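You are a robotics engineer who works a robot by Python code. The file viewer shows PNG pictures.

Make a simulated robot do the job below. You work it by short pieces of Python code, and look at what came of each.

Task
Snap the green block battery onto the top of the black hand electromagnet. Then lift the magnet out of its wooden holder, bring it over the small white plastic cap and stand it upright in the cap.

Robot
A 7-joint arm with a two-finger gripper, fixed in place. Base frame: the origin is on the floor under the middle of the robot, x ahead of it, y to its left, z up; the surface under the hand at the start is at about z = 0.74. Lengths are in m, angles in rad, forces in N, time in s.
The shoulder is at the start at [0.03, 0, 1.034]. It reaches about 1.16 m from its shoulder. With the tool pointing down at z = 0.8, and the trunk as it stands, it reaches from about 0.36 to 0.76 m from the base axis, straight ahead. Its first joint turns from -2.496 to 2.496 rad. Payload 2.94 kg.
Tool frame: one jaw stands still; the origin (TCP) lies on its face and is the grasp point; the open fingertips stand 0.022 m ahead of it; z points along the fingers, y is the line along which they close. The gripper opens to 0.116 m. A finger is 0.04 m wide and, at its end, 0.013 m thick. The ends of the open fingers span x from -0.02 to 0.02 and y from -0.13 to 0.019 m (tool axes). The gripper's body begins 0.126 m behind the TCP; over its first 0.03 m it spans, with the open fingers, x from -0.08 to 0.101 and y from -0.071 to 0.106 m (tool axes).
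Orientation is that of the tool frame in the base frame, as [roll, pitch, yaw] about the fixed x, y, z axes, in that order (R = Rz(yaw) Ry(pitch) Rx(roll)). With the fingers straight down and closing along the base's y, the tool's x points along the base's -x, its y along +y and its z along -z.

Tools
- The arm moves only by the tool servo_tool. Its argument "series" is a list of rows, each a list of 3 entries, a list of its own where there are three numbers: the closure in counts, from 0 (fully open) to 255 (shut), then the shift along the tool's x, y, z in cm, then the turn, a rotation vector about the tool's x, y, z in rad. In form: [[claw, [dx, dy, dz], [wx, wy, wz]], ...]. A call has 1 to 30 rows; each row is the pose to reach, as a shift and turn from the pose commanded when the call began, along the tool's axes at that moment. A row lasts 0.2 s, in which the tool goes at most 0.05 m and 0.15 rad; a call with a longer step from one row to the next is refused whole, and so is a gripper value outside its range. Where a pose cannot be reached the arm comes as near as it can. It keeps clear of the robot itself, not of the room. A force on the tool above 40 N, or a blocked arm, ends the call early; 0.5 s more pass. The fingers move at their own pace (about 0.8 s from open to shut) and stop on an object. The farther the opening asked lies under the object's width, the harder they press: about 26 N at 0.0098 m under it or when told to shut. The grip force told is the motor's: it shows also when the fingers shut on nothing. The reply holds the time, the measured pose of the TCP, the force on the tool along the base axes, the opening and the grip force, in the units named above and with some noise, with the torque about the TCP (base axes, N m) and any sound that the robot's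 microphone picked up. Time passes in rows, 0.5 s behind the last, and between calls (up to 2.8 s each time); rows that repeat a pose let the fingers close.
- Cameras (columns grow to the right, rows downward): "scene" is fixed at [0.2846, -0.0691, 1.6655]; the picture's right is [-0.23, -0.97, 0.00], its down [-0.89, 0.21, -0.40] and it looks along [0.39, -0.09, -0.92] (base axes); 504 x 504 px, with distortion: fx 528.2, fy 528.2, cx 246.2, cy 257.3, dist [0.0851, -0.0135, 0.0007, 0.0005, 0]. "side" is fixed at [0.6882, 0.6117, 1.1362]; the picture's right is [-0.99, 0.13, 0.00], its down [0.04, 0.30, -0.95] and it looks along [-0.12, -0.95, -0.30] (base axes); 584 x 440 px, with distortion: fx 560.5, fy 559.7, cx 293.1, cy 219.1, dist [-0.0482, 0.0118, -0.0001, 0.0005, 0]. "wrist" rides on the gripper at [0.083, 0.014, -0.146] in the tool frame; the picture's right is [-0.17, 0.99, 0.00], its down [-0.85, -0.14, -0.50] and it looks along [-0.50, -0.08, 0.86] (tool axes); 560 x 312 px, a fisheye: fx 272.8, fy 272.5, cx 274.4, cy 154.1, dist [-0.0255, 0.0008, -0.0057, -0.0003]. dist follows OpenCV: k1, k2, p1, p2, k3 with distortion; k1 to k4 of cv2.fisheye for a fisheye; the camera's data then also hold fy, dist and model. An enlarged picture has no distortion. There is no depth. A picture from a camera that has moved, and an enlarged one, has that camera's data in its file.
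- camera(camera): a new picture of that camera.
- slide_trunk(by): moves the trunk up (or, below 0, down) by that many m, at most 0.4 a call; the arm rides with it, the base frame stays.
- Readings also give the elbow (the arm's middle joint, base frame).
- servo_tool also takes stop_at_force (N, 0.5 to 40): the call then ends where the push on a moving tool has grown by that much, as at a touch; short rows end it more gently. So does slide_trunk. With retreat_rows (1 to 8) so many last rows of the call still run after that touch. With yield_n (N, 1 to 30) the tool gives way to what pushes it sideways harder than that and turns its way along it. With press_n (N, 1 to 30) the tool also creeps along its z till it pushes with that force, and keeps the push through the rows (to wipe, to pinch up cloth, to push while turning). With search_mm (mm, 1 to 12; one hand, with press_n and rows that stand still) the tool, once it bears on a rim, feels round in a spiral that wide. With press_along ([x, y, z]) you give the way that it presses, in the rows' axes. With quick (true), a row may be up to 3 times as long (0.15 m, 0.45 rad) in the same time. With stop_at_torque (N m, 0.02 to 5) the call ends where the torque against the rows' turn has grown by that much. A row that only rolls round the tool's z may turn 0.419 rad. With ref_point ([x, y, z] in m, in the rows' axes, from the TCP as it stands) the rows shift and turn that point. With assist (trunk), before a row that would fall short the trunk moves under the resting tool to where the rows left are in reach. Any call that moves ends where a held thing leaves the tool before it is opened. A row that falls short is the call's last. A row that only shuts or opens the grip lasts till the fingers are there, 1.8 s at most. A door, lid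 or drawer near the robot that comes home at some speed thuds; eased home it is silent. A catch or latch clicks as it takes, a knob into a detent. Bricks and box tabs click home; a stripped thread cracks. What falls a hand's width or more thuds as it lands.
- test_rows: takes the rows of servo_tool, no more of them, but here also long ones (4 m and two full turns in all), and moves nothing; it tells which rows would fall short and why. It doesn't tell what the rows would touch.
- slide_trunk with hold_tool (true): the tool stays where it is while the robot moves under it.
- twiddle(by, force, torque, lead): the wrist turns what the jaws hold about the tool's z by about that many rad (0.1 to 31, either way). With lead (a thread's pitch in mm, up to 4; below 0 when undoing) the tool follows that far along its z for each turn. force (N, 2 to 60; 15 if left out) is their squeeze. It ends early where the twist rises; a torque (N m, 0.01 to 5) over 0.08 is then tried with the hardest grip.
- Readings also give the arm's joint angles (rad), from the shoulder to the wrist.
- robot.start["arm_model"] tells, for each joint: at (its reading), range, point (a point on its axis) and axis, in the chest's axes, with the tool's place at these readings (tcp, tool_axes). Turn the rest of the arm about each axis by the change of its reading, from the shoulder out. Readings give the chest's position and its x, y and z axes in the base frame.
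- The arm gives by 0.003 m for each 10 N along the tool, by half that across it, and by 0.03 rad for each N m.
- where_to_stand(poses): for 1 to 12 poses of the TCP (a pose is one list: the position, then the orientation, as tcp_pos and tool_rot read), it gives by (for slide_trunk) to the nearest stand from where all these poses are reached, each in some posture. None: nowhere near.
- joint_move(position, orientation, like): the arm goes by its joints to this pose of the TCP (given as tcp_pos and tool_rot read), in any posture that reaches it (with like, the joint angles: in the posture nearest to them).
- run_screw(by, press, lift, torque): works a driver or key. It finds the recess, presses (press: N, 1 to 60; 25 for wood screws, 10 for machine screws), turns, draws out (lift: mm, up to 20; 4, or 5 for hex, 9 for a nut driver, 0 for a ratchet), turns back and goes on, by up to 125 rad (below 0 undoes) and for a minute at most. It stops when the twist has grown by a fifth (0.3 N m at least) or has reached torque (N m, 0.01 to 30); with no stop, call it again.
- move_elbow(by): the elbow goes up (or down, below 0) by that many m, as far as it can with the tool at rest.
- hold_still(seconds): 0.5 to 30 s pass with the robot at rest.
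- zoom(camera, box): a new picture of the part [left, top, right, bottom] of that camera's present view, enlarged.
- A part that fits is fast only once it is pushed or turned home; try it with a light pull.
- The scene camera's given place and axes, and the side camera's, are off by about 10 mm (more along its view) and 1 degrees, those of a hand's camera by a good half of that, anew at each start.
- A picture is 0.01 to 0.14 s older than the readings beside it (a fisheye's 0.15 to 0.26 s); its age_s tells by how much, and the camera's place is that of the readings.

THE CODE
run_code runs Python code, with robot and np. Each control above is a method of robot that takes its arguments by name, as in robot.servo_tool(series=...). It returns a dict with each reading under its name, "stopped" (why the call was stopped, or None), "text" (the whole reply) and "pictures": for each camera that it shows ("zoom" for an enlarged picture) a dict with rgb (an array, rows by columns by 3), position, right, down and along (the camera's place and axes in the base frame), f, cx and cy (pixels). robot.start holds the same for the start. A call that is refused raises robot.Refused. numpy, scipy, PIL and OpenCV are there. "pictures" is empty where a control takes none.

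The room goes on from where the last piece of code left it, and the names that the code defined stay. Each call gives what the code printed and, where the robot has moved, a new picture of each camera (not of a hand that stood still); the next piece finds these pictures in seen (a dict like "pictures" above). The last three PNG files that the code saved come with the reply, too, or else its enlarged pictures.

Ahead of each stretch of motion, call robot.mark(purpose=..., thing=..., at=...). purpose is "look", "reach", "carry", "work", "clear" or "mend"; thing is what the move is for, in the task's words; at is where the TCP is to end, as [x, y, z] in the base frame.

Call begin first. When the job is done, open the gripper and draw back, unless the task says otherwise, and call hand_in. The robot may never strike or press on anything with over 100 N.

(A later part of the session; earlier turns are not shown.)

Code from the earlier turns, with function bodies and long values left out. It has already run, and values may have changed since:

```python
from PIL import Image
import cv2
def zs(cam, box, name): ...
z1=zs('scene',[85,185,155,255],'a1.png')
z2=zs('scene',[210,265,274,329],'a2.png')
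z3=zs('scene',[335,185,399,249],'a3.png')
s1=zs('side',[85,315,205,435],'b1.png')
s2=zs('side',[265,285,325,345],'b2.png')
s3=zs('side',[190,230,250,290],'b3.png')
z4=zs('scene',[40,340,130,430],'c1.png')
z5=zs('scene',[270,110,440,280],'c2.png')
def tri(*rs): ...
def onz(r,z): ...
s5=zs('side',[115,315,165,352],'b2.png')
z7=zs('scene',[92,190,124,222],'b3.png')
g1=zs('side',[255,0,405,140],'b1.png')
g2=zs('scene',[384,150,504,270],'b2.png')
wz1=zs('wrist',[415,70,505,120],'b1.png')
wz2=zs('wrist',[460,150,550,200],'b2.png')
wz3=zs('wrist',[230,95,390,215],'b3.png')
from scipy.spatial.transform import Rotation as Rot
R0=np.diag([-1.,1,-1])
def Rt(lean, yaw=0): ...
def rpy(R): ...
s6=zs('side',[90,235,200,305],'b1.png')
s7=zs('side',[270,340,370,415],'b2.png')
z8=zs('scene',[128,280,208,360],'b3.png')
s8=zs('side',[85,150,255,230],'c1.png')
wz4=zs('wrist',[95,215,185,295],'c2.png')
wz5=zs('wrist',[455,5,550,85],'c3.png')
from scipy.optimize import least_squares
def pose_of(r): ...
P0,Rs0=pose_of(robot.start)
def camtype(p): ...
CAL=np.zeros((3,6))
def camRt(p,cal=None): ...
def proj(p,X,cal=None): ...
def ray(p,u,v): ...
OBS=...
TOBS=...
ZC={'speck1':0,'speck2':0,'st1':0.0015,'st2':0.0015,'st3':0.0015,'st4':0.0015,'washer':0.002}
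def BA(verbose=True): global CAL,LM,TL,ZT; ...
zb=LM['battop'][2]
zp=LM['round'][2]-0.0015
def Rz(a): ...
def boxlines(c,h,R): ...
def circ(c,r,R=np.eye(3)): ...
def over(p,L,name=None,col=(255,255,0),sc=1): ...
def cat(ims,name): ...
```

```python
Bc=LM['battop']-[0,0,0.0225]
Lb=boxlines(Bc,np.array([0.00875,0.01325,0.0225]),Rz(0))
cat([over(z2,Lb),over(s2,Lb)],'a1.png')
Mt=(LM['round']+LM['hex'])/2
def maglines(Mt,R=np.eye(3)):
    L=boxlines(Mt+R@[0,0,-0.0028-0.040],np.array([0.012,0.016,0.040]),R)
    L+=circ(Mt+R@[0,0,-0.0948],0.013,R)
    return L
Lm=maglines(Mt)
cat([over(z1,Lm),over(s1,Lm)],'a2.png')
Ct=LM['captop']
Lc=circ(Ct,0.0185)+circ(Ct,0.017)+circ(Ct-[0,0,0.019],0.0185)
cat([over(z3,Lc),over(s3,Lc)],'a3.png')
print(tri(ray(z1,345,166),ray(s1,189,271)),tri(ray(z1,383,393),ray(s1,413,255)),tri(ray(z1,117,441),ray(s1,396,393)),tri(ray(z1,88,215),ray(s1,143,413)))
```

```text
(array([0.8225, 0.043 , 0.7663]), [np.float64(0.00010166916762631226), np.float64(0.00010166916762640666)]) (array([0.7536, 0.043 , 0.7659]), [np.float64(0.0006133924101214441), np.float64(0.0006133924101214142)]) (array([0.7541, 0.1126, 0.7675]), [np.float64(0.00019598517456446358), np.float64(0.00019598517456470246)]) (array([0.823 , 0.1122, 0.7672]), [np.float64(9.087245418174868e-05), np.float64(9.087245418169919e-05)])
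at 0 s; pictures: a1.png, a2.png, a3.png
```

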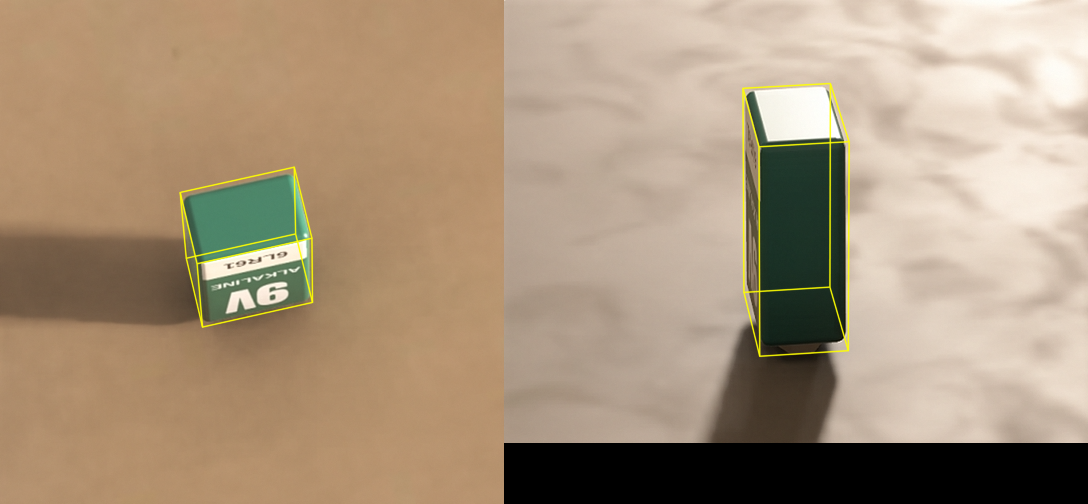

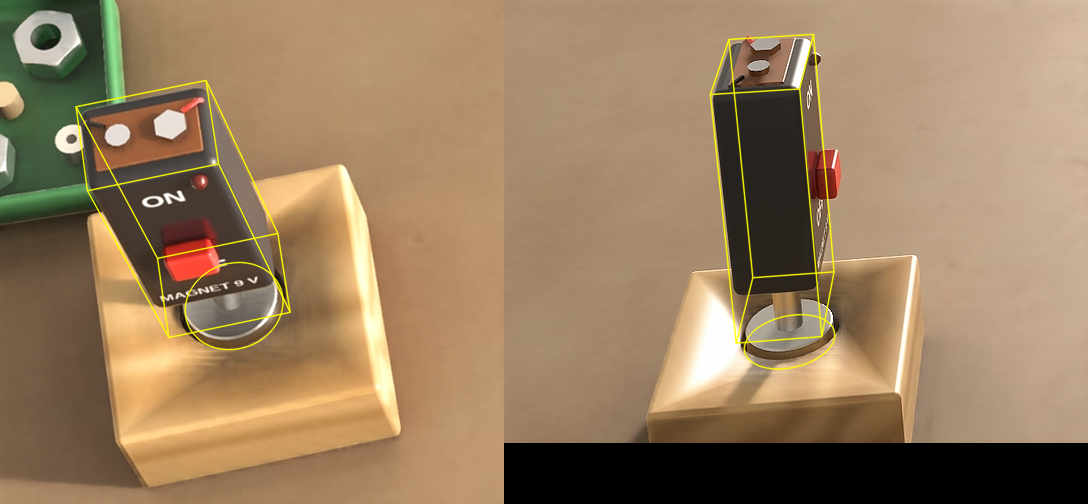

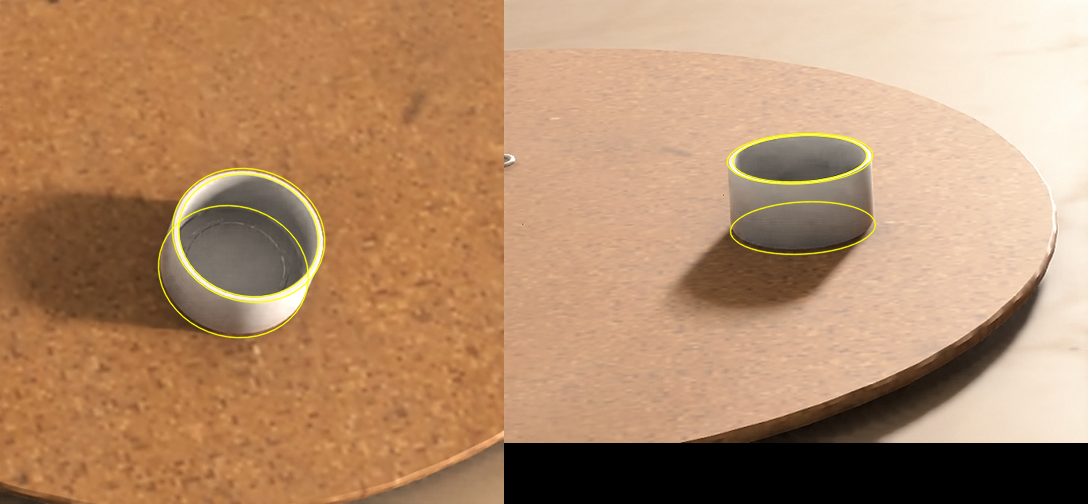

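```python
from scipy.special import comb
CP,CR,CL=P0.copy(),Rs0.copy(),0   # commanded pose
def bez(pts,m=400):
    pts=np.array(pts,float);n=len(pts)-1;t=np.linspace(0,1,m)[:,None]
    return sum(comb(n,i)*t**i*(1-t)**(n-i)*pts[i] for i in range(n+1))
def plan(ctrl,R1=None,cl=None,n=10,rspan=(0,1),cspan=(0,1),ease=True,curve=None):
    R1=CR if R1 is None else R1; cl=CL if cl is None else cl
    c=bez([CP]+list(ctrl)) if curve is None else curve
    s=np.r_[0,np.cumsum(np.linalg.norm(np.diff(c,axis=0),axis=1))];s=s/max(s[-1],1e-9)
    rv=Rot.from_matrix(CR.T@R1).as_rotvec();rows=[]
    for k in range(1,n+1):
        t=k/n;u=(1-np.cos(np.pi*t))/2 if ease else t
        p=np.array([np.interp(u,s,c[:,i]) for i in range(3)])
        ur=np.clip((u-rspan[0])/(rspan[1]-rspan[0]),0,1);uc=np.clip((t-cspan[0])/(cspan[1]-cspan[0]),0,1)
        rows.append([int(round(CL+(cl-CL)*uc)),(100*CR.T@(p-CP)).round(4).tolist(),(rv*ur).round(5).tolist()])
    return rows
def go(rows,**kw):
    global CP,CR,CL,last
    last=robot.servo_tool(series=rows,**kw)
    CP=CP+CR@np.array(rows[-1][1])/100;CR=CR@Rot.from_rotvec(rows[-1][2]).as_matrix();CL=rows[-1][0]
    print(last['text'])
    P,R=pose_of(last);print('meas-cmd',P-CP,Rot.from_matrix(R@CR.T).as_rotvec())
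    if last['stopped'] or 'press_n' in kw: CP,CR=P,R
    return last
RG=Rt(25)
pre=np.array([0.598,-0.108+0.008,0.776])-0.06*RG[:,2]
rows=plan([pre-0.08*RG[:,2]+[0,-0.02,0],pre],RG,130,n=15,rspan=(0,0.9),cspan=(0.2,0.8))
print(pre,np.linalg.norm(np.diff([[0,0,0]]+[r[1] for r in rows],axis=0),axis=1))
print(robot.test_rows(series=rows)['text'])
def rel(P,R,cl=130): return [cl,(100*CR.T@(np.array(P)-CP)).tolist(),Rot.from_matrix(CR.T@R).as_rotvec().tolist()]
allr=[rel(pre,RG),rel([0.598,-0.108,0.776],RG),rel([0.62,-0.09,0.90],RG),rel([0.789,0.092,0.93],RG),rel([0.789,0.092,0.89],RG),rel([0.789,0.094,0.83],RG),rel([0.789,0.094,0.90],RG),rel([0.74,-0.2,0.91],Rt(25,-10)),rel([0.71,-0.378,0.88],Rt(25,-20)),rel([0.71,-0.378,0.83],Rt(25,-20)),rel([0.63,-0.34,0.95],Rt(25,-20))]
print(robot.test_rows(series=allr)['text'])
allr=allr[:7]+[rel([0.74,-0.2,0.91],RG),rel([0.704,-0.377,0.88],RG),rel([0.704,-0.377,0.83],RG),rel([0.63,-0.37,0.95],RG)]
print(robot.test_rows(series=allr)['text'])
```

```text
[ 0.5726 -0.1     0.8304] [0.4029 1.1914 1.9277 2.5797 3.1191 3.5219 3.771  3.8551 3.7706 3.5212
 3.1175 2.5773 1.9248 1.1899 0.4029]
every row is in reach
every row is in reach
every row is in reach
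at 0 s; pictures: scene, wrist, side
```

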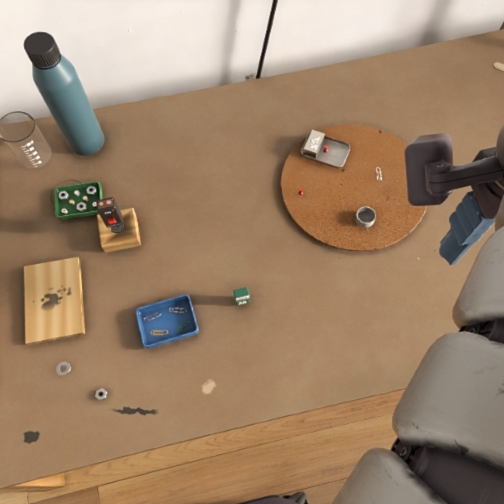

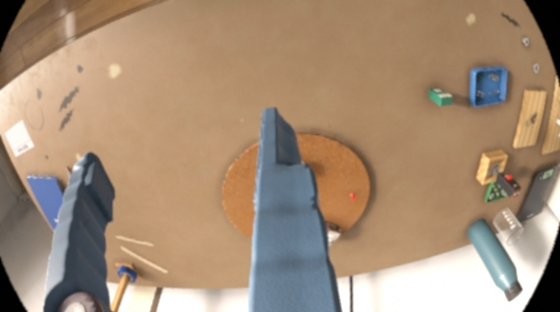

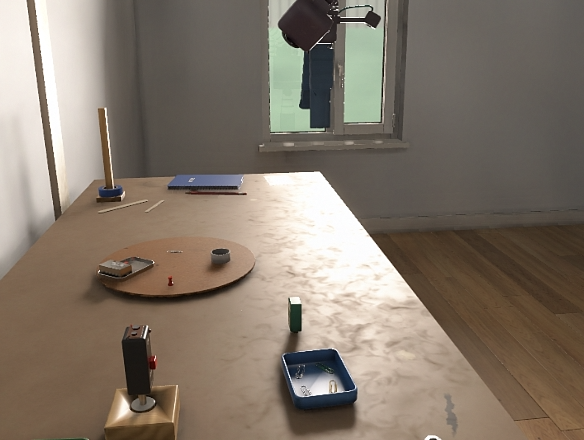

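```python
robot.mark(purpose='reach',thing='green block battery',at=[0.598,-0.108,0.776])
go(rows)
P1,R1_=pose_of(last)
wa=zs('wrist',[170,40,330,200],'b1.png')
sa=zs('side',[240,220,380,345],'b2.png')
za=zs('scene',[205,255,285,335],'b3.png')
```

```text
time: 4.0
tcp_pos: [0.5709, -0.0992, 0.8322]
tool_rot: [3.142, 0.438, -3.139]
ft_force: [0.1, -0.4, 0.3]
ft_torque: [-0.01, 0.01, -0.01]
width: 0.0566
grasp_force: 0.0
joint angles: [0.211, 0.269, 0.079, 0.539, -0.157, -0.08, -0.188]
elbow: [0.3915, -0.1052, 1.3285]
joints allow a turn about the tool's z of: [5.061, -4.538]
trunk travel left (down, up): [-0.213, 0.277]
chest position: [0.003, -0.0002, 1.1183]
chest axes: [[1.0, 0.0, -0.0017], [0.0, 1.0, 0.0005], [0.0017, -0.0005, 1.0]]
meas-cmd [-0.0017  0.0008  0.0018] [-0.0004 -0.0017  0.0024]
b1.png (560, 560, 3) {'position': array([ 0.436 , -0.0838,  0.9284]), 'right': array([0.1472, 0.9865, 0.0706]), 'down': array([ 0.5615, -0.1421,  0.8152]), 'along': array([ 0.8143, -0.0804, -0.5749]), 'f': 854.0, 'cx': 370.8, 'cy': 406.0, 'age_s': 0.202}
b2.png (443, 584, 3) {'position': array([0.6882, 0.6117, 1.1362]), 'right': array([-0.9919,  0.1272,  0.    ]), 'down': array([ 0.0381,  0.2967, -0.9542]), 'along': array([-0.1214, -0.9464, -0.2992]), 'f': 1976.3, 'cx': 232.2, 'cy': -3.3, 'age_s': 0.077}
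b3.png (504, 504, 3) {'position': array([ 0.2846, -0.0691,  1.6655]), 'right': array([-0.2287, -0.9735,  0.    ]), 'down': array([-0.8932,  0.2098, -0.3978]), 'along': array([ 0.3872, -0.091 , -0.9175]), 'f': 3326.7, 'cx': 259.6, 'cy': 15.1, 'age_s': 0.076}
at 4 s; pictures: scene, wrist, side, b1.png, b2.png, b3.png
```

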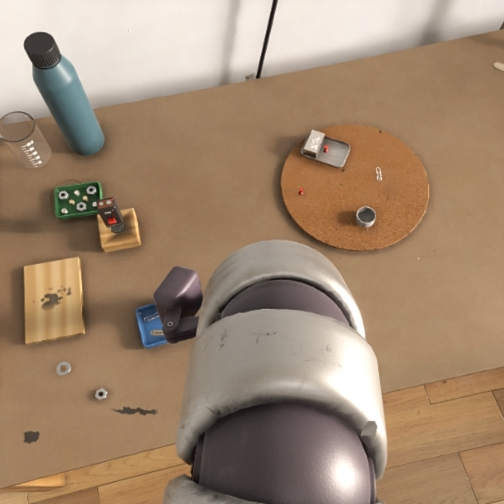

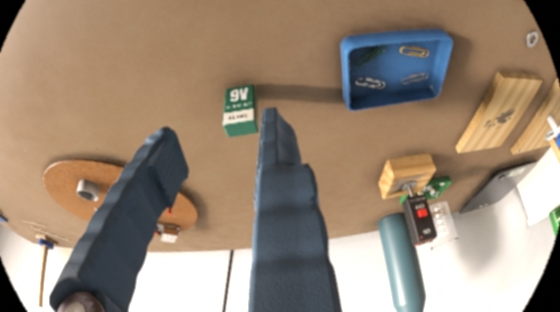

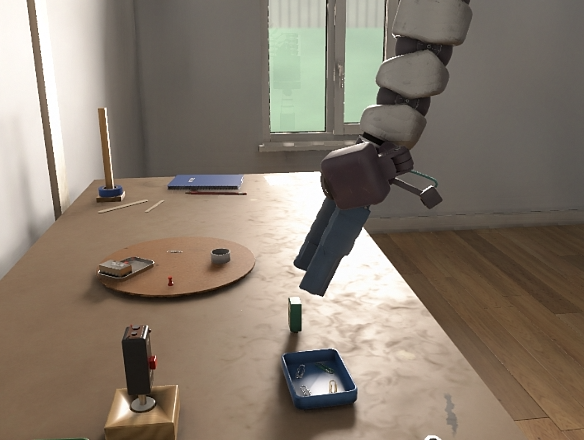

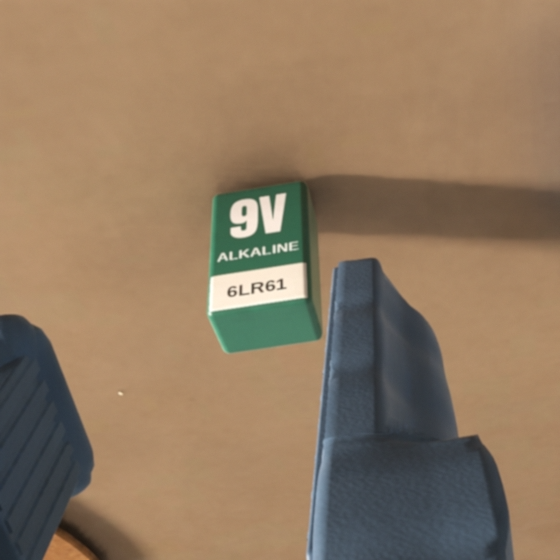

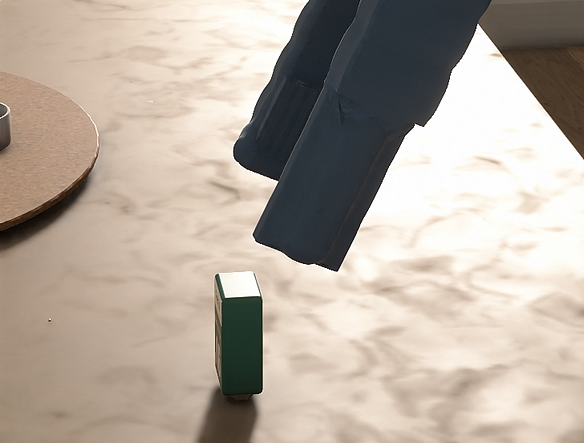

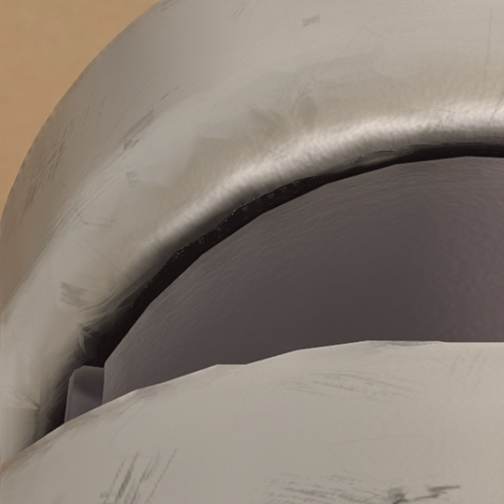

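```python
wb=zs('wrist',[375,170,455,250],'b1.png')
wc=zs('wrist',[345,25,445,115],'b2.png')
wd=zs('wrist',[50,160,130,240],'b3.png')
for p,n in [(wa,'wa'),(wb,'wb'),(wc,'wc'),(wd,'wd'),(sa,'sa')]:
    print(n,{k:proj(p,v).round(1).tolist() for k,v in LM.items() if (np.abs(proj(p,v)-280)<290).all()})
print({k:proj(sa,P1+R1_@v) for k,v in TL.items()},{k:proj(wa,P1+R1_@v) for k,v in TL.items()})
```

```text
b1.png (560, 560, 3) {'position': array([ 0.436 , -0.0838,  0.9284]), 'right': array([0.1472, 0.9865, 0.0706]), 'down': array([ 0.5615, -0.1421,  0.8152]), 'along': array([ 0.8143, -0.0804, -0.5749]), 'f': 1234.2, 'cx': -479.3, 'cy': -34.5, 'age_s': 0.202}
b2.png (560, 560, 3) {'position': array([ 0.436 , -0.0838,  0.9284]), 'right': array([0.1472, 0.9865, 0.0706]), 'down': array([ 0.5615, -0.1421,  0.8152]), 'along': array([ 0.8143, -0.0804, -0.5749]), 'f': 1016.3, 'cx': -271.6, 'cy': 669.8, 'age_s': 0.202}
b3.png (560, 560, 3) {'position': array([ 0.436 , -0.0838,  0.9284]), 'right': array([0.1472, 0.9865, 0.0706]), 'down': array([ 0.5615, -0.1421,  0.8152]), 'along': array([ 0.8143, -0.0804, -0.5749]), 'f': 947.2, 'cx': 1118.9, 'cy': 53.9, 'age_s': 0.202}
wa {'battop': [262.9, 320.5]}
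wb {'round': [354.3, 430.1], 'hex': [300.9, 435.1], 'led': [291.4, 391.5]}
wc {'yclip': [266.6, 207.3], 'wclip': [170.0, 381.3], 'wclip2': [252.5, 355.4]}
wd {'captop': [314.7, 226.7], 'clipc': [379.5, 291.6], 'spot1': [559.8, 293.0], 'spot2': [463.1, 364.3], 'spot3': [470.8, 309.4], 'speck1': [384.0, 26.0], 'st4': [167.7, 457.1]}
sa {'battop': [238.2, 284.5], 'speck1': [107.2, 203.3], 'speck2': [150.9, 102.6], 'yclip': [371.9, 569.8], 'wclip': [250.3, 560.4]}
{'tipA': array([339.9266, 272.2462]), 'tipB': array([254.7665, 241.7113])} {'tipA': array([376.9866, 249.5156]), 'tipB': array([417.4114, 410.6191])}
at 4 s; pictures: b1.png, b2.png, b3.png
```

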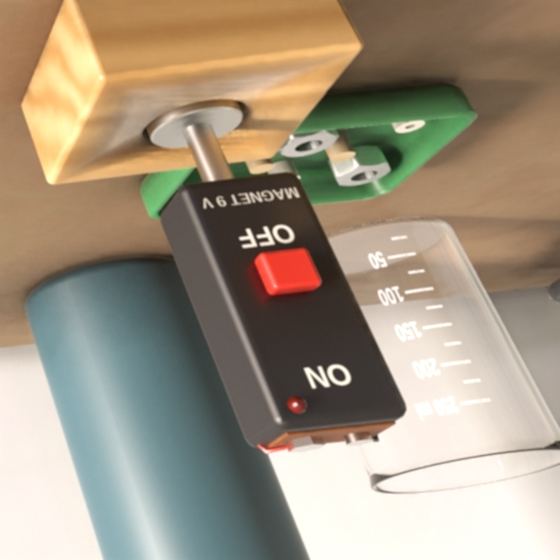

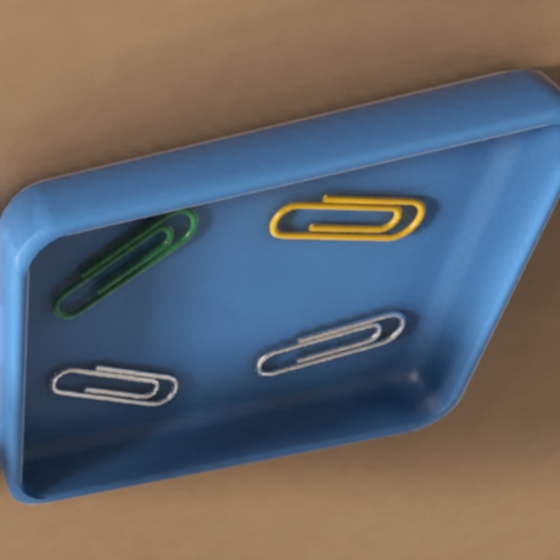

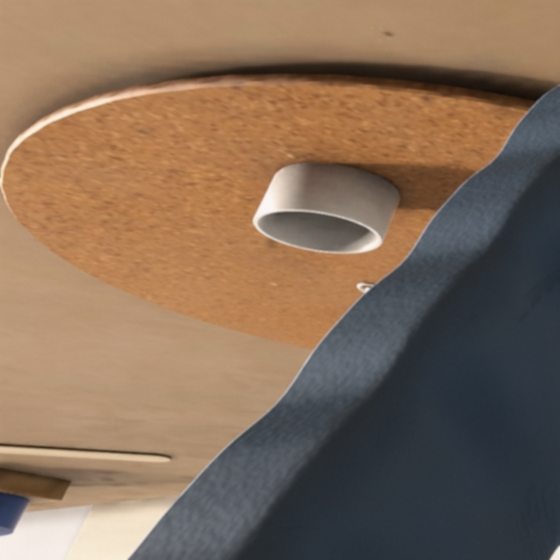

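```python
def camR(p):
    R=np.array([p['right'],p['down'],p['along']]).T;U,_,Vt=np.linalg.svd(R);return U@Vt
wst=robot.start['pictures']['wrist']
Rm=Rs0.T@camR(wst);tm=Rs0.T@(wst['position']-P0);print(Rm,tm)
print(last['pictures'].keys())
if 'wrist' in last['pictures']:
    w=last['pictures']['wrist'];print(R1_.T@camR(w),R1_.T@(w['position']-P1))
def toolpose(p):
    R=camR(p)@Rm.T;return np.array(p['position'])-R@tm,R
P1,R1_=toolpose(wa);print(P1,CP,Rot.from_matrix(R1_@CR.T).as_rotvec())
OBS['battop'].append((wa,266,325))
OBS['round'].append((wb,359,442));OBS['hex'].append((wb,305,448));OBS['led'].append((wb,296,405))
OBS['yclip'].append((wc,272,225));OBS['wclip'].append((wc,176,388));OBS['wclip2'].append((wc,258,368))
OBS['captop'].append((wd,318,231.5));OBS['speck1'].append((wd,388,34));OBS['st4'].append((wd,171,459))
OBS['speck3']=[(wa,121,393),(sa,49,319)];ZC['speck3']=0.0005
TOBS['tipA'][2].append((sa,338,271,P1,R1_));TOBS['tipA'][2].append((wa,377,259,P1,R1_))
TOBS['tipB'][2].append((sa,254,240,P1,R1_))
BA()
Bc=LM['battop']-[0,0,0.0225]
Lb=boxlines(Bc,np.array([0.0085,0.013,0.0225]),Rz(0))
def fing(P,R): return boxlines(P+R@[0,0.006,0],np.array([0.02,0.006,0.022]),R)
cat([over(wa,Lb+fing(P1,R1_)),over(sa,Lb+fing(P1,R1_))],'a1.png')
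```

```text
[[-0.1666 -0.8537 -0.4933]
 [ 0.986  -0.143  -0.0856]
 [ 0.0025 -0.5007  0.8656]] [ 0.0834  0.0165 -0.1449]
dict_keys([])
[ 0.5731 -0.0994  0.8325] [ 0.5726 -0.1     0.8304] [ 0.0023 -0.0017  0.0048]
round [0.7896 0.0879 0.863 ] [[0.2, 0.2], [-0.3, 0.0], [0.5, 0.1], [-0.7, -0.7], [0.5, -0.1], [-0.8, -0.9]]
hex [0.7896 0.0749 0.8628] [[0.2, -0.0], [-0.5, 0.5], [1.3, 0.3], [0.3, -0.1], [0.3, -0.7], [-0.2, -1.9]]
led [0.7768 0.0713 0.855 ] [[-0.7, 0.1], [-0.2, -0.5], [0.7, -0.2], [0.8, -0.2], [-0.4, -2.2]]
battop [ 0.599  -0.1185  0.787 ] [[1.4, 1.7], [0.3, 0.5], [-0.6, 1.3], [1.6, 3.1]]
captop [ 0.7058 -0.3896  0.7673] [[0.0, 0.6], [-0.5, -0.2], [-0.0, 0.0]]
pin [ 0.7911 -0.2838  0.7656] [[-0.1, -0.5], [0.1, -0.0], [-0.1, -0.7]]
clipc [ 0.7981 -0.4498  0.7498] [[-0.0, -0.3], [0.2, 0.1]]
spot1 [ 0.824  -0.3821  0.7499] [[-0.0, -0.3], [0.2, 0.1]]
spot2 [ 0.8969 -0.485   0.7498] [[-0.0, -0.0], [0.0, 0.0]]
spot3 [ 0.8302 -0.4307  0.7494] [[-0.0, -0.1], [0.1, 0.1]]
speck1 [ 0.6406 -0.3197  0.7404] [[-0.0, 0.1], [0.4, 0.7], [-0.3, -0.1]]
speck2 [ 0.6053 -0.4643  0.7405] [[-0.0, 0.0], [-0.1, 0.1]]
yclip [0.5713 0.0247 0.7447] [[0.6, -1.1], [-0.9, -0.2], [0.8, -0.5], [0.5, -3.7]]
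wclip [0.6122 0.0143 0.7453] [[-1.1, 0.7], [1.5, 0.2], [-2.4, 2.5], [-0.5, 3.3]]
wclip2 [0.6087 0.0321 0.7454] [[-0.2, -0.7], [-0.2, -0.2], [0.1, -0.6], [-0.0, -1.0]]
st1 [ 0.8585 -0.8765  0.7418] [[-0.2, -1.2], [0.3, -0.9]]
st2 [ 0.8935 -0.7684  0.742 ] [[0.4, 0.5], [-0.1, 1.3]]
st3 [ 0.9031 -0.8868  0.7418] [[-0.3, -1.1], [0.3, -1.1]]
st4 [ 1.0127 -0.7829  0.7422] [[-0.1, 1.3], [0.6, 1.3], [-1.5, -0.3]]
washer [0.5502 0.2127 0.7426] [[-0.0, 0.2], [-0.1, 0.5]]
nut [0.4897 0.1527 0.7481] [[0.1, 0.2], [0.1, 0.5]]
speck3 [ 0.6751 -0.1906  0.7411] [[-0.2, 0.3], [0.1, 0.4]]
tipA [0.0208 0.0119 0.0217] [[1.0, -1.6], [-2.2, -0.1], [-0.9, 0.5], [-0.1, 2.5], [0.1, -0.0]]
tipB [-0.016   0.0109  0.0215] [[-0.7, -0.3], [-0.6, 1.2]]
[[-0.0017  0.0058 -0.0084  0.0105 -0.014   0.0032]
 [-0.0014 -0.0053  0.0003 -0.0012 -0.0054  0.0103]
 [ 0.0036 -0.0012  0.0042 -0.0081  0.0085 -0.0003]] 0.740488540703841 cost 21.107789741745428
round [0.7896 0.0879 0.863 ] [0.0016 0.0029 0.0013]
hex [0.7896 0.0749 0.8628] [0.0016 0.0029 0.0013]
battop [ 0.599  -0.1185  0.787 ] [0.0016 0.0029 0.0012]
captop [ 0.7058 -0.3896  0.7673] [0.0019 0.0032 0.0013]
at 4 s; pictures: a1.png
```

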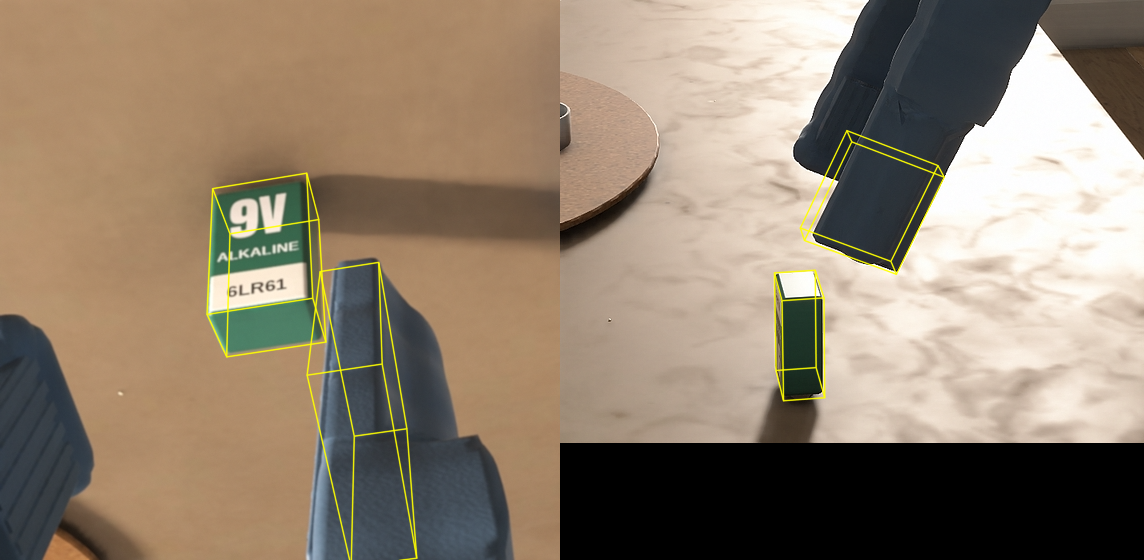

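```python
sn=0.5032;cs=np.sqrt(1-sn**2);a_=np.array([0.083,0.014]);a_/=np.linalg.norm(a_)
Rm=np.array([[-a_[1],a_[0],0],[-cs*a_[0],-cs*a_[1],-sn],[-sn*a_[0],-sn*a_[1],cs]]).T;tm=np.array([0.083,0.014,-0.146])
P0c,R0c=toolpose(wst);P1,R1_=toolpose(wa)
print(P0c,Rot.from_matrix(R0c@R0.T).as_rotvec(),P1,Rot.from_matrix(R1_@RG.T).as_rotvec())
print('expected',P0c+R0c@np.array(rows[-1][1])/100,Rot.from_matrix(R0c@Rot.from_rotvec(rows[-1][2]).as_matrix()@RG.T).as_rotvec())
TOBS['tipA']=([0.0185,0.012,0.022],[0.002,0.003,0.001],[(g1,290,405,P0c,R0c),(g2,280,482,P0c,R0c),(wz3,156,123,P0c,R0c),(sa,338,271,P1,R1_),(wa,377,259,P1,R1_)])
TOBS['tipB']=([-0.0185,0.012,0.022],[0.002,0.003,0.001],[(g1,229,405,P0c,R0c),(sa,254,240,P1,R1_)])
BA()
Bc=LM['battop']-[0,0,0.0225]
Lb=boxlines(Bc,np.array([0.0085,0.013,0.0225]),Rz(0))
we=zs('wrist',[215,75,305,185],'b1.png')
cat([over(we,Lb+fing(P1,R1_)),over(sa,Lb+fing(P1,R1_))],'a1.png')
```

```text
[ 0.517  -0.4023  1.0148] [0.0006 0.0023 0.0003] [ 0.5728 -0.0972  0.8309] [0.0005 0.0016 0.0037]
expected [ 0.5712 -0.0982  0.8283] [-0.002   0.0033 -0.0003]
round [0.7904 0.0892 0.8625] [[0.2, 0.2], [-0.3, 0.0], [0.6, 0.1], [-0.6, -0.7], [0.5, -0.2], [-0.8, -1.0]]
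hex [0.7904 0.0763 0.8623] [[0.2, -0.0], [-0.5, 0.5], [1.4, 0.3], [0.3, -0.0], [0.3, -0.8], [-0.2, -2.0]]
led [0.7777 0.0727 0.8545] [[-0.7, 0.1], [-0.2, -0.5], [0.7, -0.1], [0.9, -0.2], [-0.5, -2.3]]
battop [ 0.5998 -0.117   0.7861] [[1.3, 1.7], [0.3, 0.5], [-0.6, 1.3], [1.8, 3.1]]
captop [ 0.7066 -0.3882  0.7664] [[0.0, 0.6], [-0.5, -0.2], [-0.0, 0.0]]
pin [ 0.7919 -0.2824  0.7649] [[-0.1, -0.5], [0.1, -0.0], [-0.1, -0.7]]
clipc [ 0.7988 -0.4484  0.749 ] [[-0.0, -0.3], [0.2, 0.1]]
spot1 [ 0.8248 -0.3807  0.7491] [[-0.0, -0.3], [0.2, 0.1]]
spot2 [ 0.8976 -0.4837  0.7491] [[-0.0, -0.1], [0.0, 0.0]]
spot3 [ 0.8309 -0.4293  0.7486] [[-0.0, -0.2], [0.1, 0.1]]
speck1 [ 0.6413 -0.3182  0.7395] [[-0.0, 0.1], [0.5, 0.7], [-0.4, -0.1]]
speck2 [ 0.606  -0.4627  0.7396] [[0.0, 0.1], [0.0, 0.1]]
yclip [0.5723 0.0263 0.7438] [[0.6, -1.2], [-0.9, -0.2], [0.7, -0.5], [0.6, -3.7]]
wclip [0.6132 0.0159 0.7445] [[-1.1, 0.7], [1.5, 0.2], [-2.4, 2.5], [-0.5, 3.3]]
wclip2 [0.6097 0.0336 0.7446] [[-0.2, -0.7], [-0.1, -0.2], [0.0, -0.6], [-0.0, -1.0]]
st1 [ 0.859  -0.8752  0.7409] [[-0.2, -1.3], [0.3, -0.8]]
st2 [ 0.8941 -0.7672  0.7411] [[0.4, 0.5], [-0.1, 1.3]]
st3 [ 0.9036 -0.8856  0.741 ] [[-0.3, -1.2], [0.3, -1.1]]
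st4 [ 1.0134 -0.7818  0.7414] [[-0.2, 1.5], [0.7, 1.2], [-1.7, -0.4]]
washer [0.5513 0.2143 0.7417] [[-0.0, 0.2], [-0.1, 0.5]]
nut [0.4907 0.1543 0.7472] [[0.1, 0.2], [0.1, 0.5]]
speck3 [ 0.676  -0.1892  0.7403] [[-0.2, 0.3], [0.1, 0.4]]
tipA [0.0194 0.0112 0.0216] [[1.0, -1.6], [-2.4, -0.1], [-1.0, 0.5], [-0.2, 2.5], [0.1, -0.0]]
tipB [-0.0173  0.0104  0.0214] [[-0.7, -0.2], [-0.6, 1.5]]
[[-0.0026  0.007  -0.0075  0.0118 -0.0147  0.004 ]
 [-0.0019 -0.0046 -0.0009 -0.002  -0.0053  0.0119]
 [ 0.005  -0.0019  0.0052 -0.0095  0.0088  0.0006]] 0.7396165141009761 cost 22.205759247846885
round [0.7904 0.0892 0.8625] [0.0015 0.0026 0.0013]
hex [0.7904 0.0763 0.8623] [0.0015 0.0026 0.0013]
battop [ 0.5998 -0.117   0.7861] [0.0015 0.0025 0.0012]
captop [ 0.7066 -0.3882  0.7664] [0.0017 0.0028 0.0013]
b1.png (560, 560, 3) {'position': array([ 0.436 , -0.0838,  0.9284]), 'right': array([0.1472, 0.9865, 0.0706]), 'down': array([ 0.5615, -0.1421,  0.8152]), 'along': array([ 0.8143, -0.0804, -0.5749]), 'f': 1331.9, 'cx': 354.9, 'cy': 405.8, 'age_s': 0.202}
at 4 s; pictures: b1.png, a1.png
```

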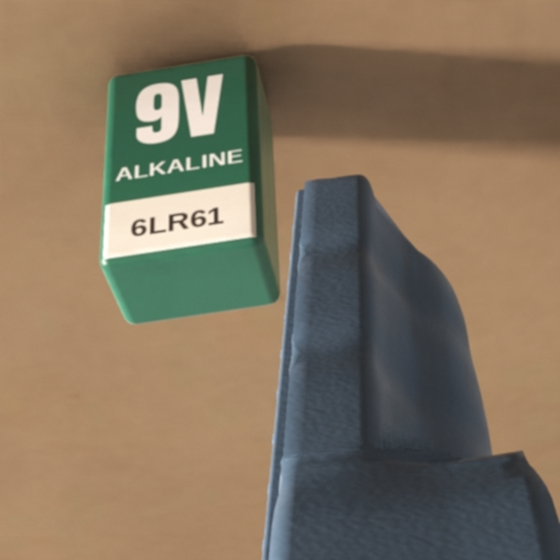

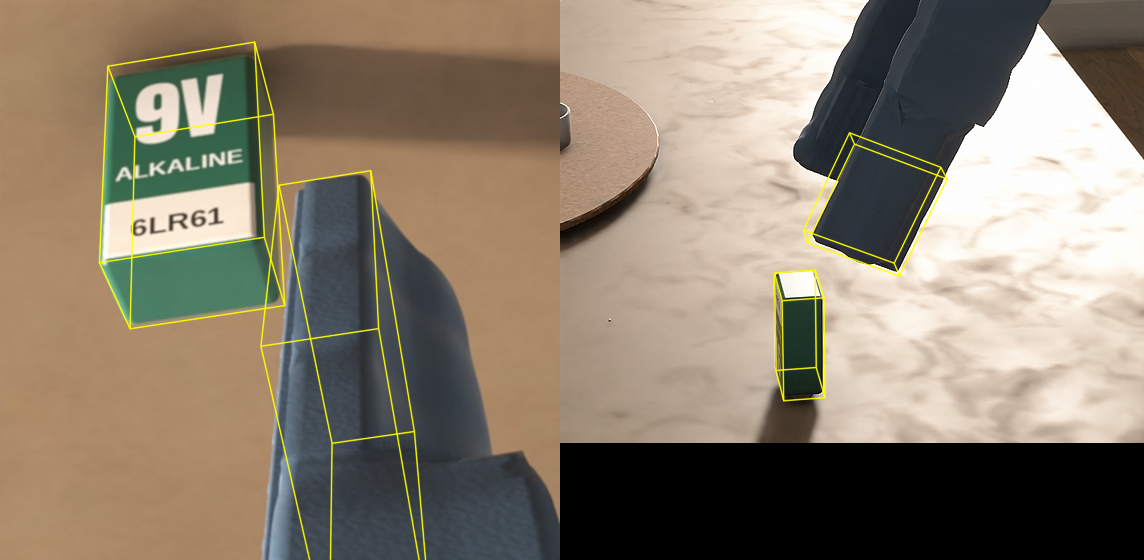

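```python
def toolray(p,u,v):
    P,R=toolpose(p);o,d=ray(p,u,v);return R.T@(o-P),R.T@d
def onax(r,ax,val):
    o,d=r;return o+d*(val-o[ax])/d[ax]
for uv in [(296,192),(283,330),(272,450),(262,558)]: print(onax(toolray(we,*uv),0,0.018))
CP,CR=P1.copy(),R1_.copy()
G=np.array([0.5995,-0.102,0.776])
robot.mark(purpose='reach',thing='green block battery',at=G.tolist())
rows=plan([G-0.02*RG[:,2]+[0,0.002,0],G],RG,150,n=7)
go(rows)
wf=zs('wrist',[200,70,320,210],'b1.png')
sb=zs('side',[255,260,355,350],'b2.png')
P2,R2=toolpose(wf);print(P2,Rot.from_matrix(R2@RG.T).as_rotvec())
cat([over(wf,Lb+fing(P2,R2)),over(sb,Lb+fing(P2,R2))],'a1.png')
```

```text
[0.018  0.0019 0.0237]
[ 0.018   0.0017 -0.0153]
[ 0.018   0.0016 -0.0388]
[ 0.018   0.0015 -0.0548]
time: 5.7
tcp_pos: [0.5984, -0.1029, 0.7754]
tool_rot: [-3.137, 0.437, 3.14]
ft_force: [-0.2, -0.1, -0.1]
ft_torque: [-0.01, 0.02, 0.01]
width: 0.0475
grasp_force: 0.1
joint angles: [0.183, 0.33, 0.084, 0.499, -0.171, -0.089, -0.166]
elbow: [0.4208, -0.1079, 1.2708]
joints allow a turn about the tool's z of: [4.887, -4.363]
trunk travel left (down, up): [-0.213, 0.277]
chest position: [0.0033, -0.0002, 1.1183]
chest axes: [[1.0, 0.0, -0.002], [0.0, 1.0, 0.0005], [0.002, -0.0005, 1.0]]
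meas-cmd [-0.0011 -0.0009 -0.0006] [-0.0042 -0.0007 -0.0035]
b1.png (560, 560, 3) {'position': array([ 0.4613, -0.0867,  0.8727]), 'right': array([0.1545, 0.9858, 0.0654]), 'down': array([ 0.5586, -0.1418,  0.8172]), 'along': array([ 0.8149, -0.0897, -0.5726]), 'f': 1031.1, 'cx': 339.5, 'cy': 339.2, 'age_s': 0.212}
b2.png (443, 584, 3) {'position': array([0.6882, 0.6117, 1.1362]), 'right': array([-0.9919,  0.1272,  0.    ]), 'down': array([ 0.0381,  0.2967, -0.9542]), 'along': array([-0.1214, -0.9464, -0.2992]), 'f': 2740.5, 'cx': 233.6, 'cy': -200.5, 'age_s': 0.088}
[ 0.5982 -0.1017  0.7756] [-0.005  -0.0006 -0.0039]
at 6 s; pictures: scene, wrist, side, b1.png, b2.png, a1.png
```

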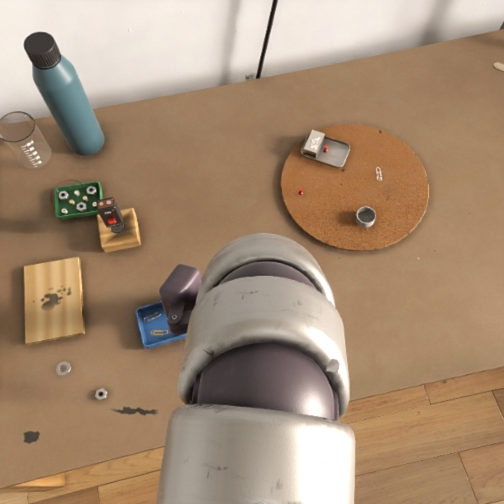

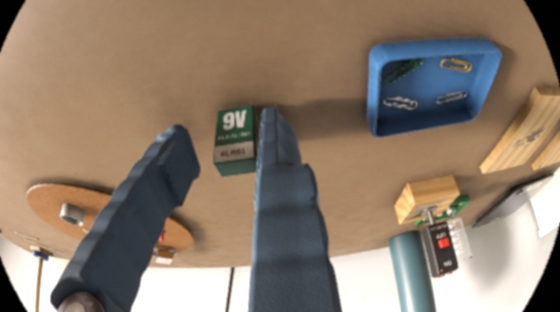

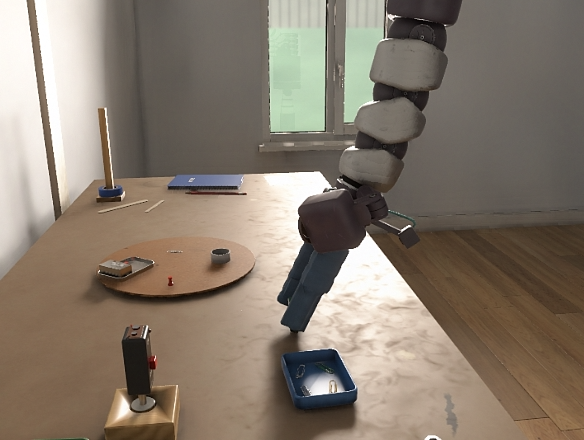

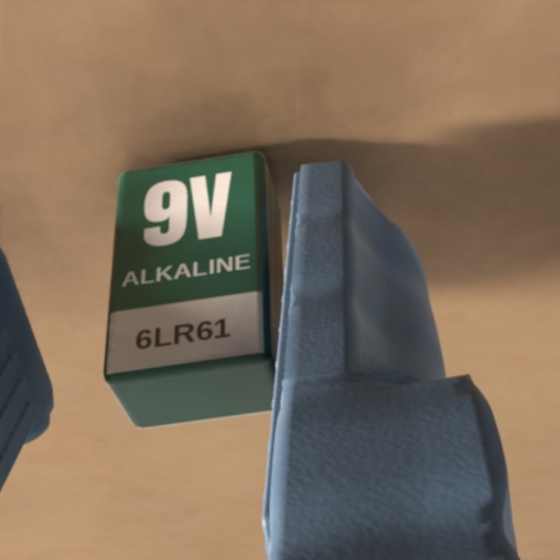

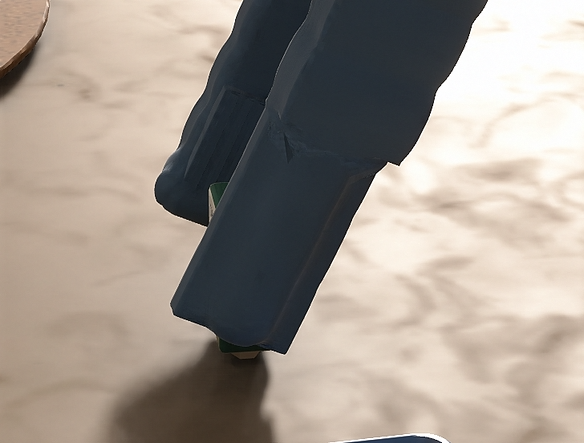

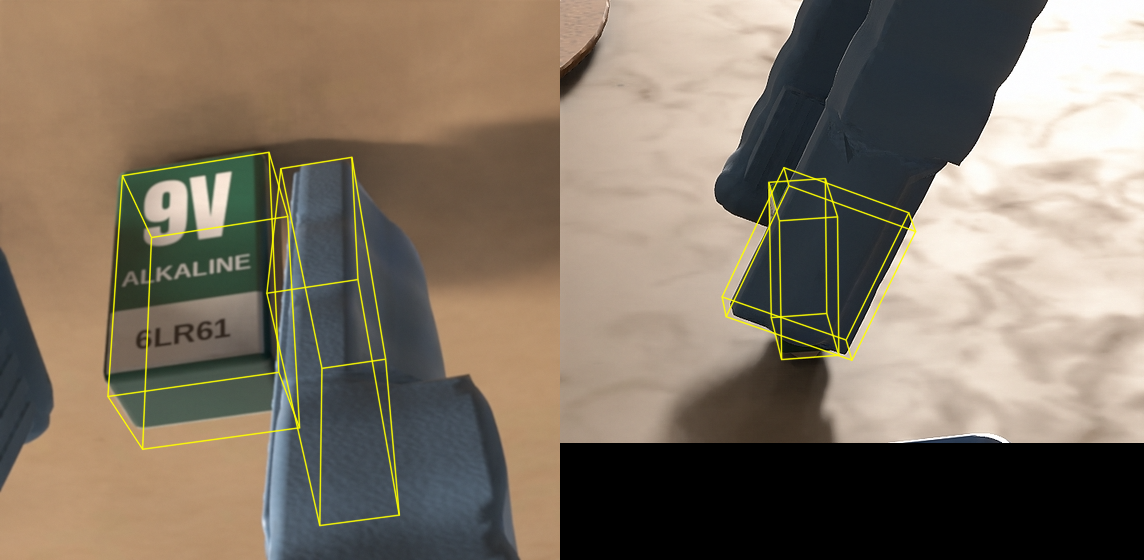

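```python
wg=zs('wrist',[395,190,475,280],'b1.png')
wh=zs('wrist',[370,40,490,130],'b2.png')
wi=zs('wrist',[35,175,115,255],'b3.png')
for p,n in [(wf,'wf'),(wg,'wg'),(wh,'wh'),(wi,'wi'),(sb,'sb')]:
    print(n,{k:proj(p,v).round(1).tolist() for k,v in LM.items() if (np.abs(proj(p,v)-280)<290).all()})
print({k:proj(sb,P2+R2@v) for k,v in TL.items()},{k:proj(wf,P2+R2@v) for k,v in TL.items()})
```

```text
b1.png (560, 560, 3) {'position': array([ 0.4613, -0.0867,  0.8727]), 'right': array([0.1545, 0.9858, 0.0654]), 'down': array([ 0.5586, -0.1418,  0.8172]), 'along': array([ 0.8149, -0.0897, -0.5726]), 'f': 995.7, 'cx': -477.6, 'cy': -117.3, 'age_s': 0.212}
b2.png (560, 560, 3) {'position': array([ 0.4613, -0.0867,  0.8727]), 'right': array([0.1545, 0.9858, 0.0654]), 'down': array([ 0.5586, -0.1418,  0.8172]), 'along': array([ 0.8149, -0.0897, -0.5726]), 'f': 713.5, 'cx': -262.6, 'cy': 530.8, 'age_s': 0.212}
b3.png (560, 560, 3) {'position': array([ 0.4613, -0.0867,  0.8727]), 'right': array([0.1545, 0.9858, 0.0654]), 'down': array([ 0.5586, -0.1418,  0.8172]), 'along': array([ 0.8149, -0.0897, -0.5726]), 'f': 793.3, 'cx': 1091.9, 'cy': 14.6, 'age_s': 0.212}
wf {'battop': [206.8, 412.2], 'speck3': [0.0, 443.8]}
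wg {'round': [363.1, 465.1], 'hex': [310.1, 468.9], 'led': [304.3, 431.1]}
wh {'yclip': [280.7, 249.4], 'wclip': [163.6, 397.2], 'wclip2': [241.8, 376.5]}
wi {'captop': [319.5, 275.1], 'clipc': [407.3, 307.7], 'spot2': [498.3, 357.3], 'spot3': [497.5, 318.6], 'speck1': [367.9, 96.1], 'st2': [65.7, 391.7], 'st4': [245.5, 420.3]}
sb {'battop': [242.2, 198.9], 'speck1': [61.1, 83.5]}
{'tipA': array([289.7349, 356.6281]), 'tipB': array([174.5105, 314.5844])} {'tipA': array([347.096 , 161.6912]), 'tipB': array([374.6176, 349.6237])}
at 6 s; pictures: b1.png, b2.png, b3.png
```

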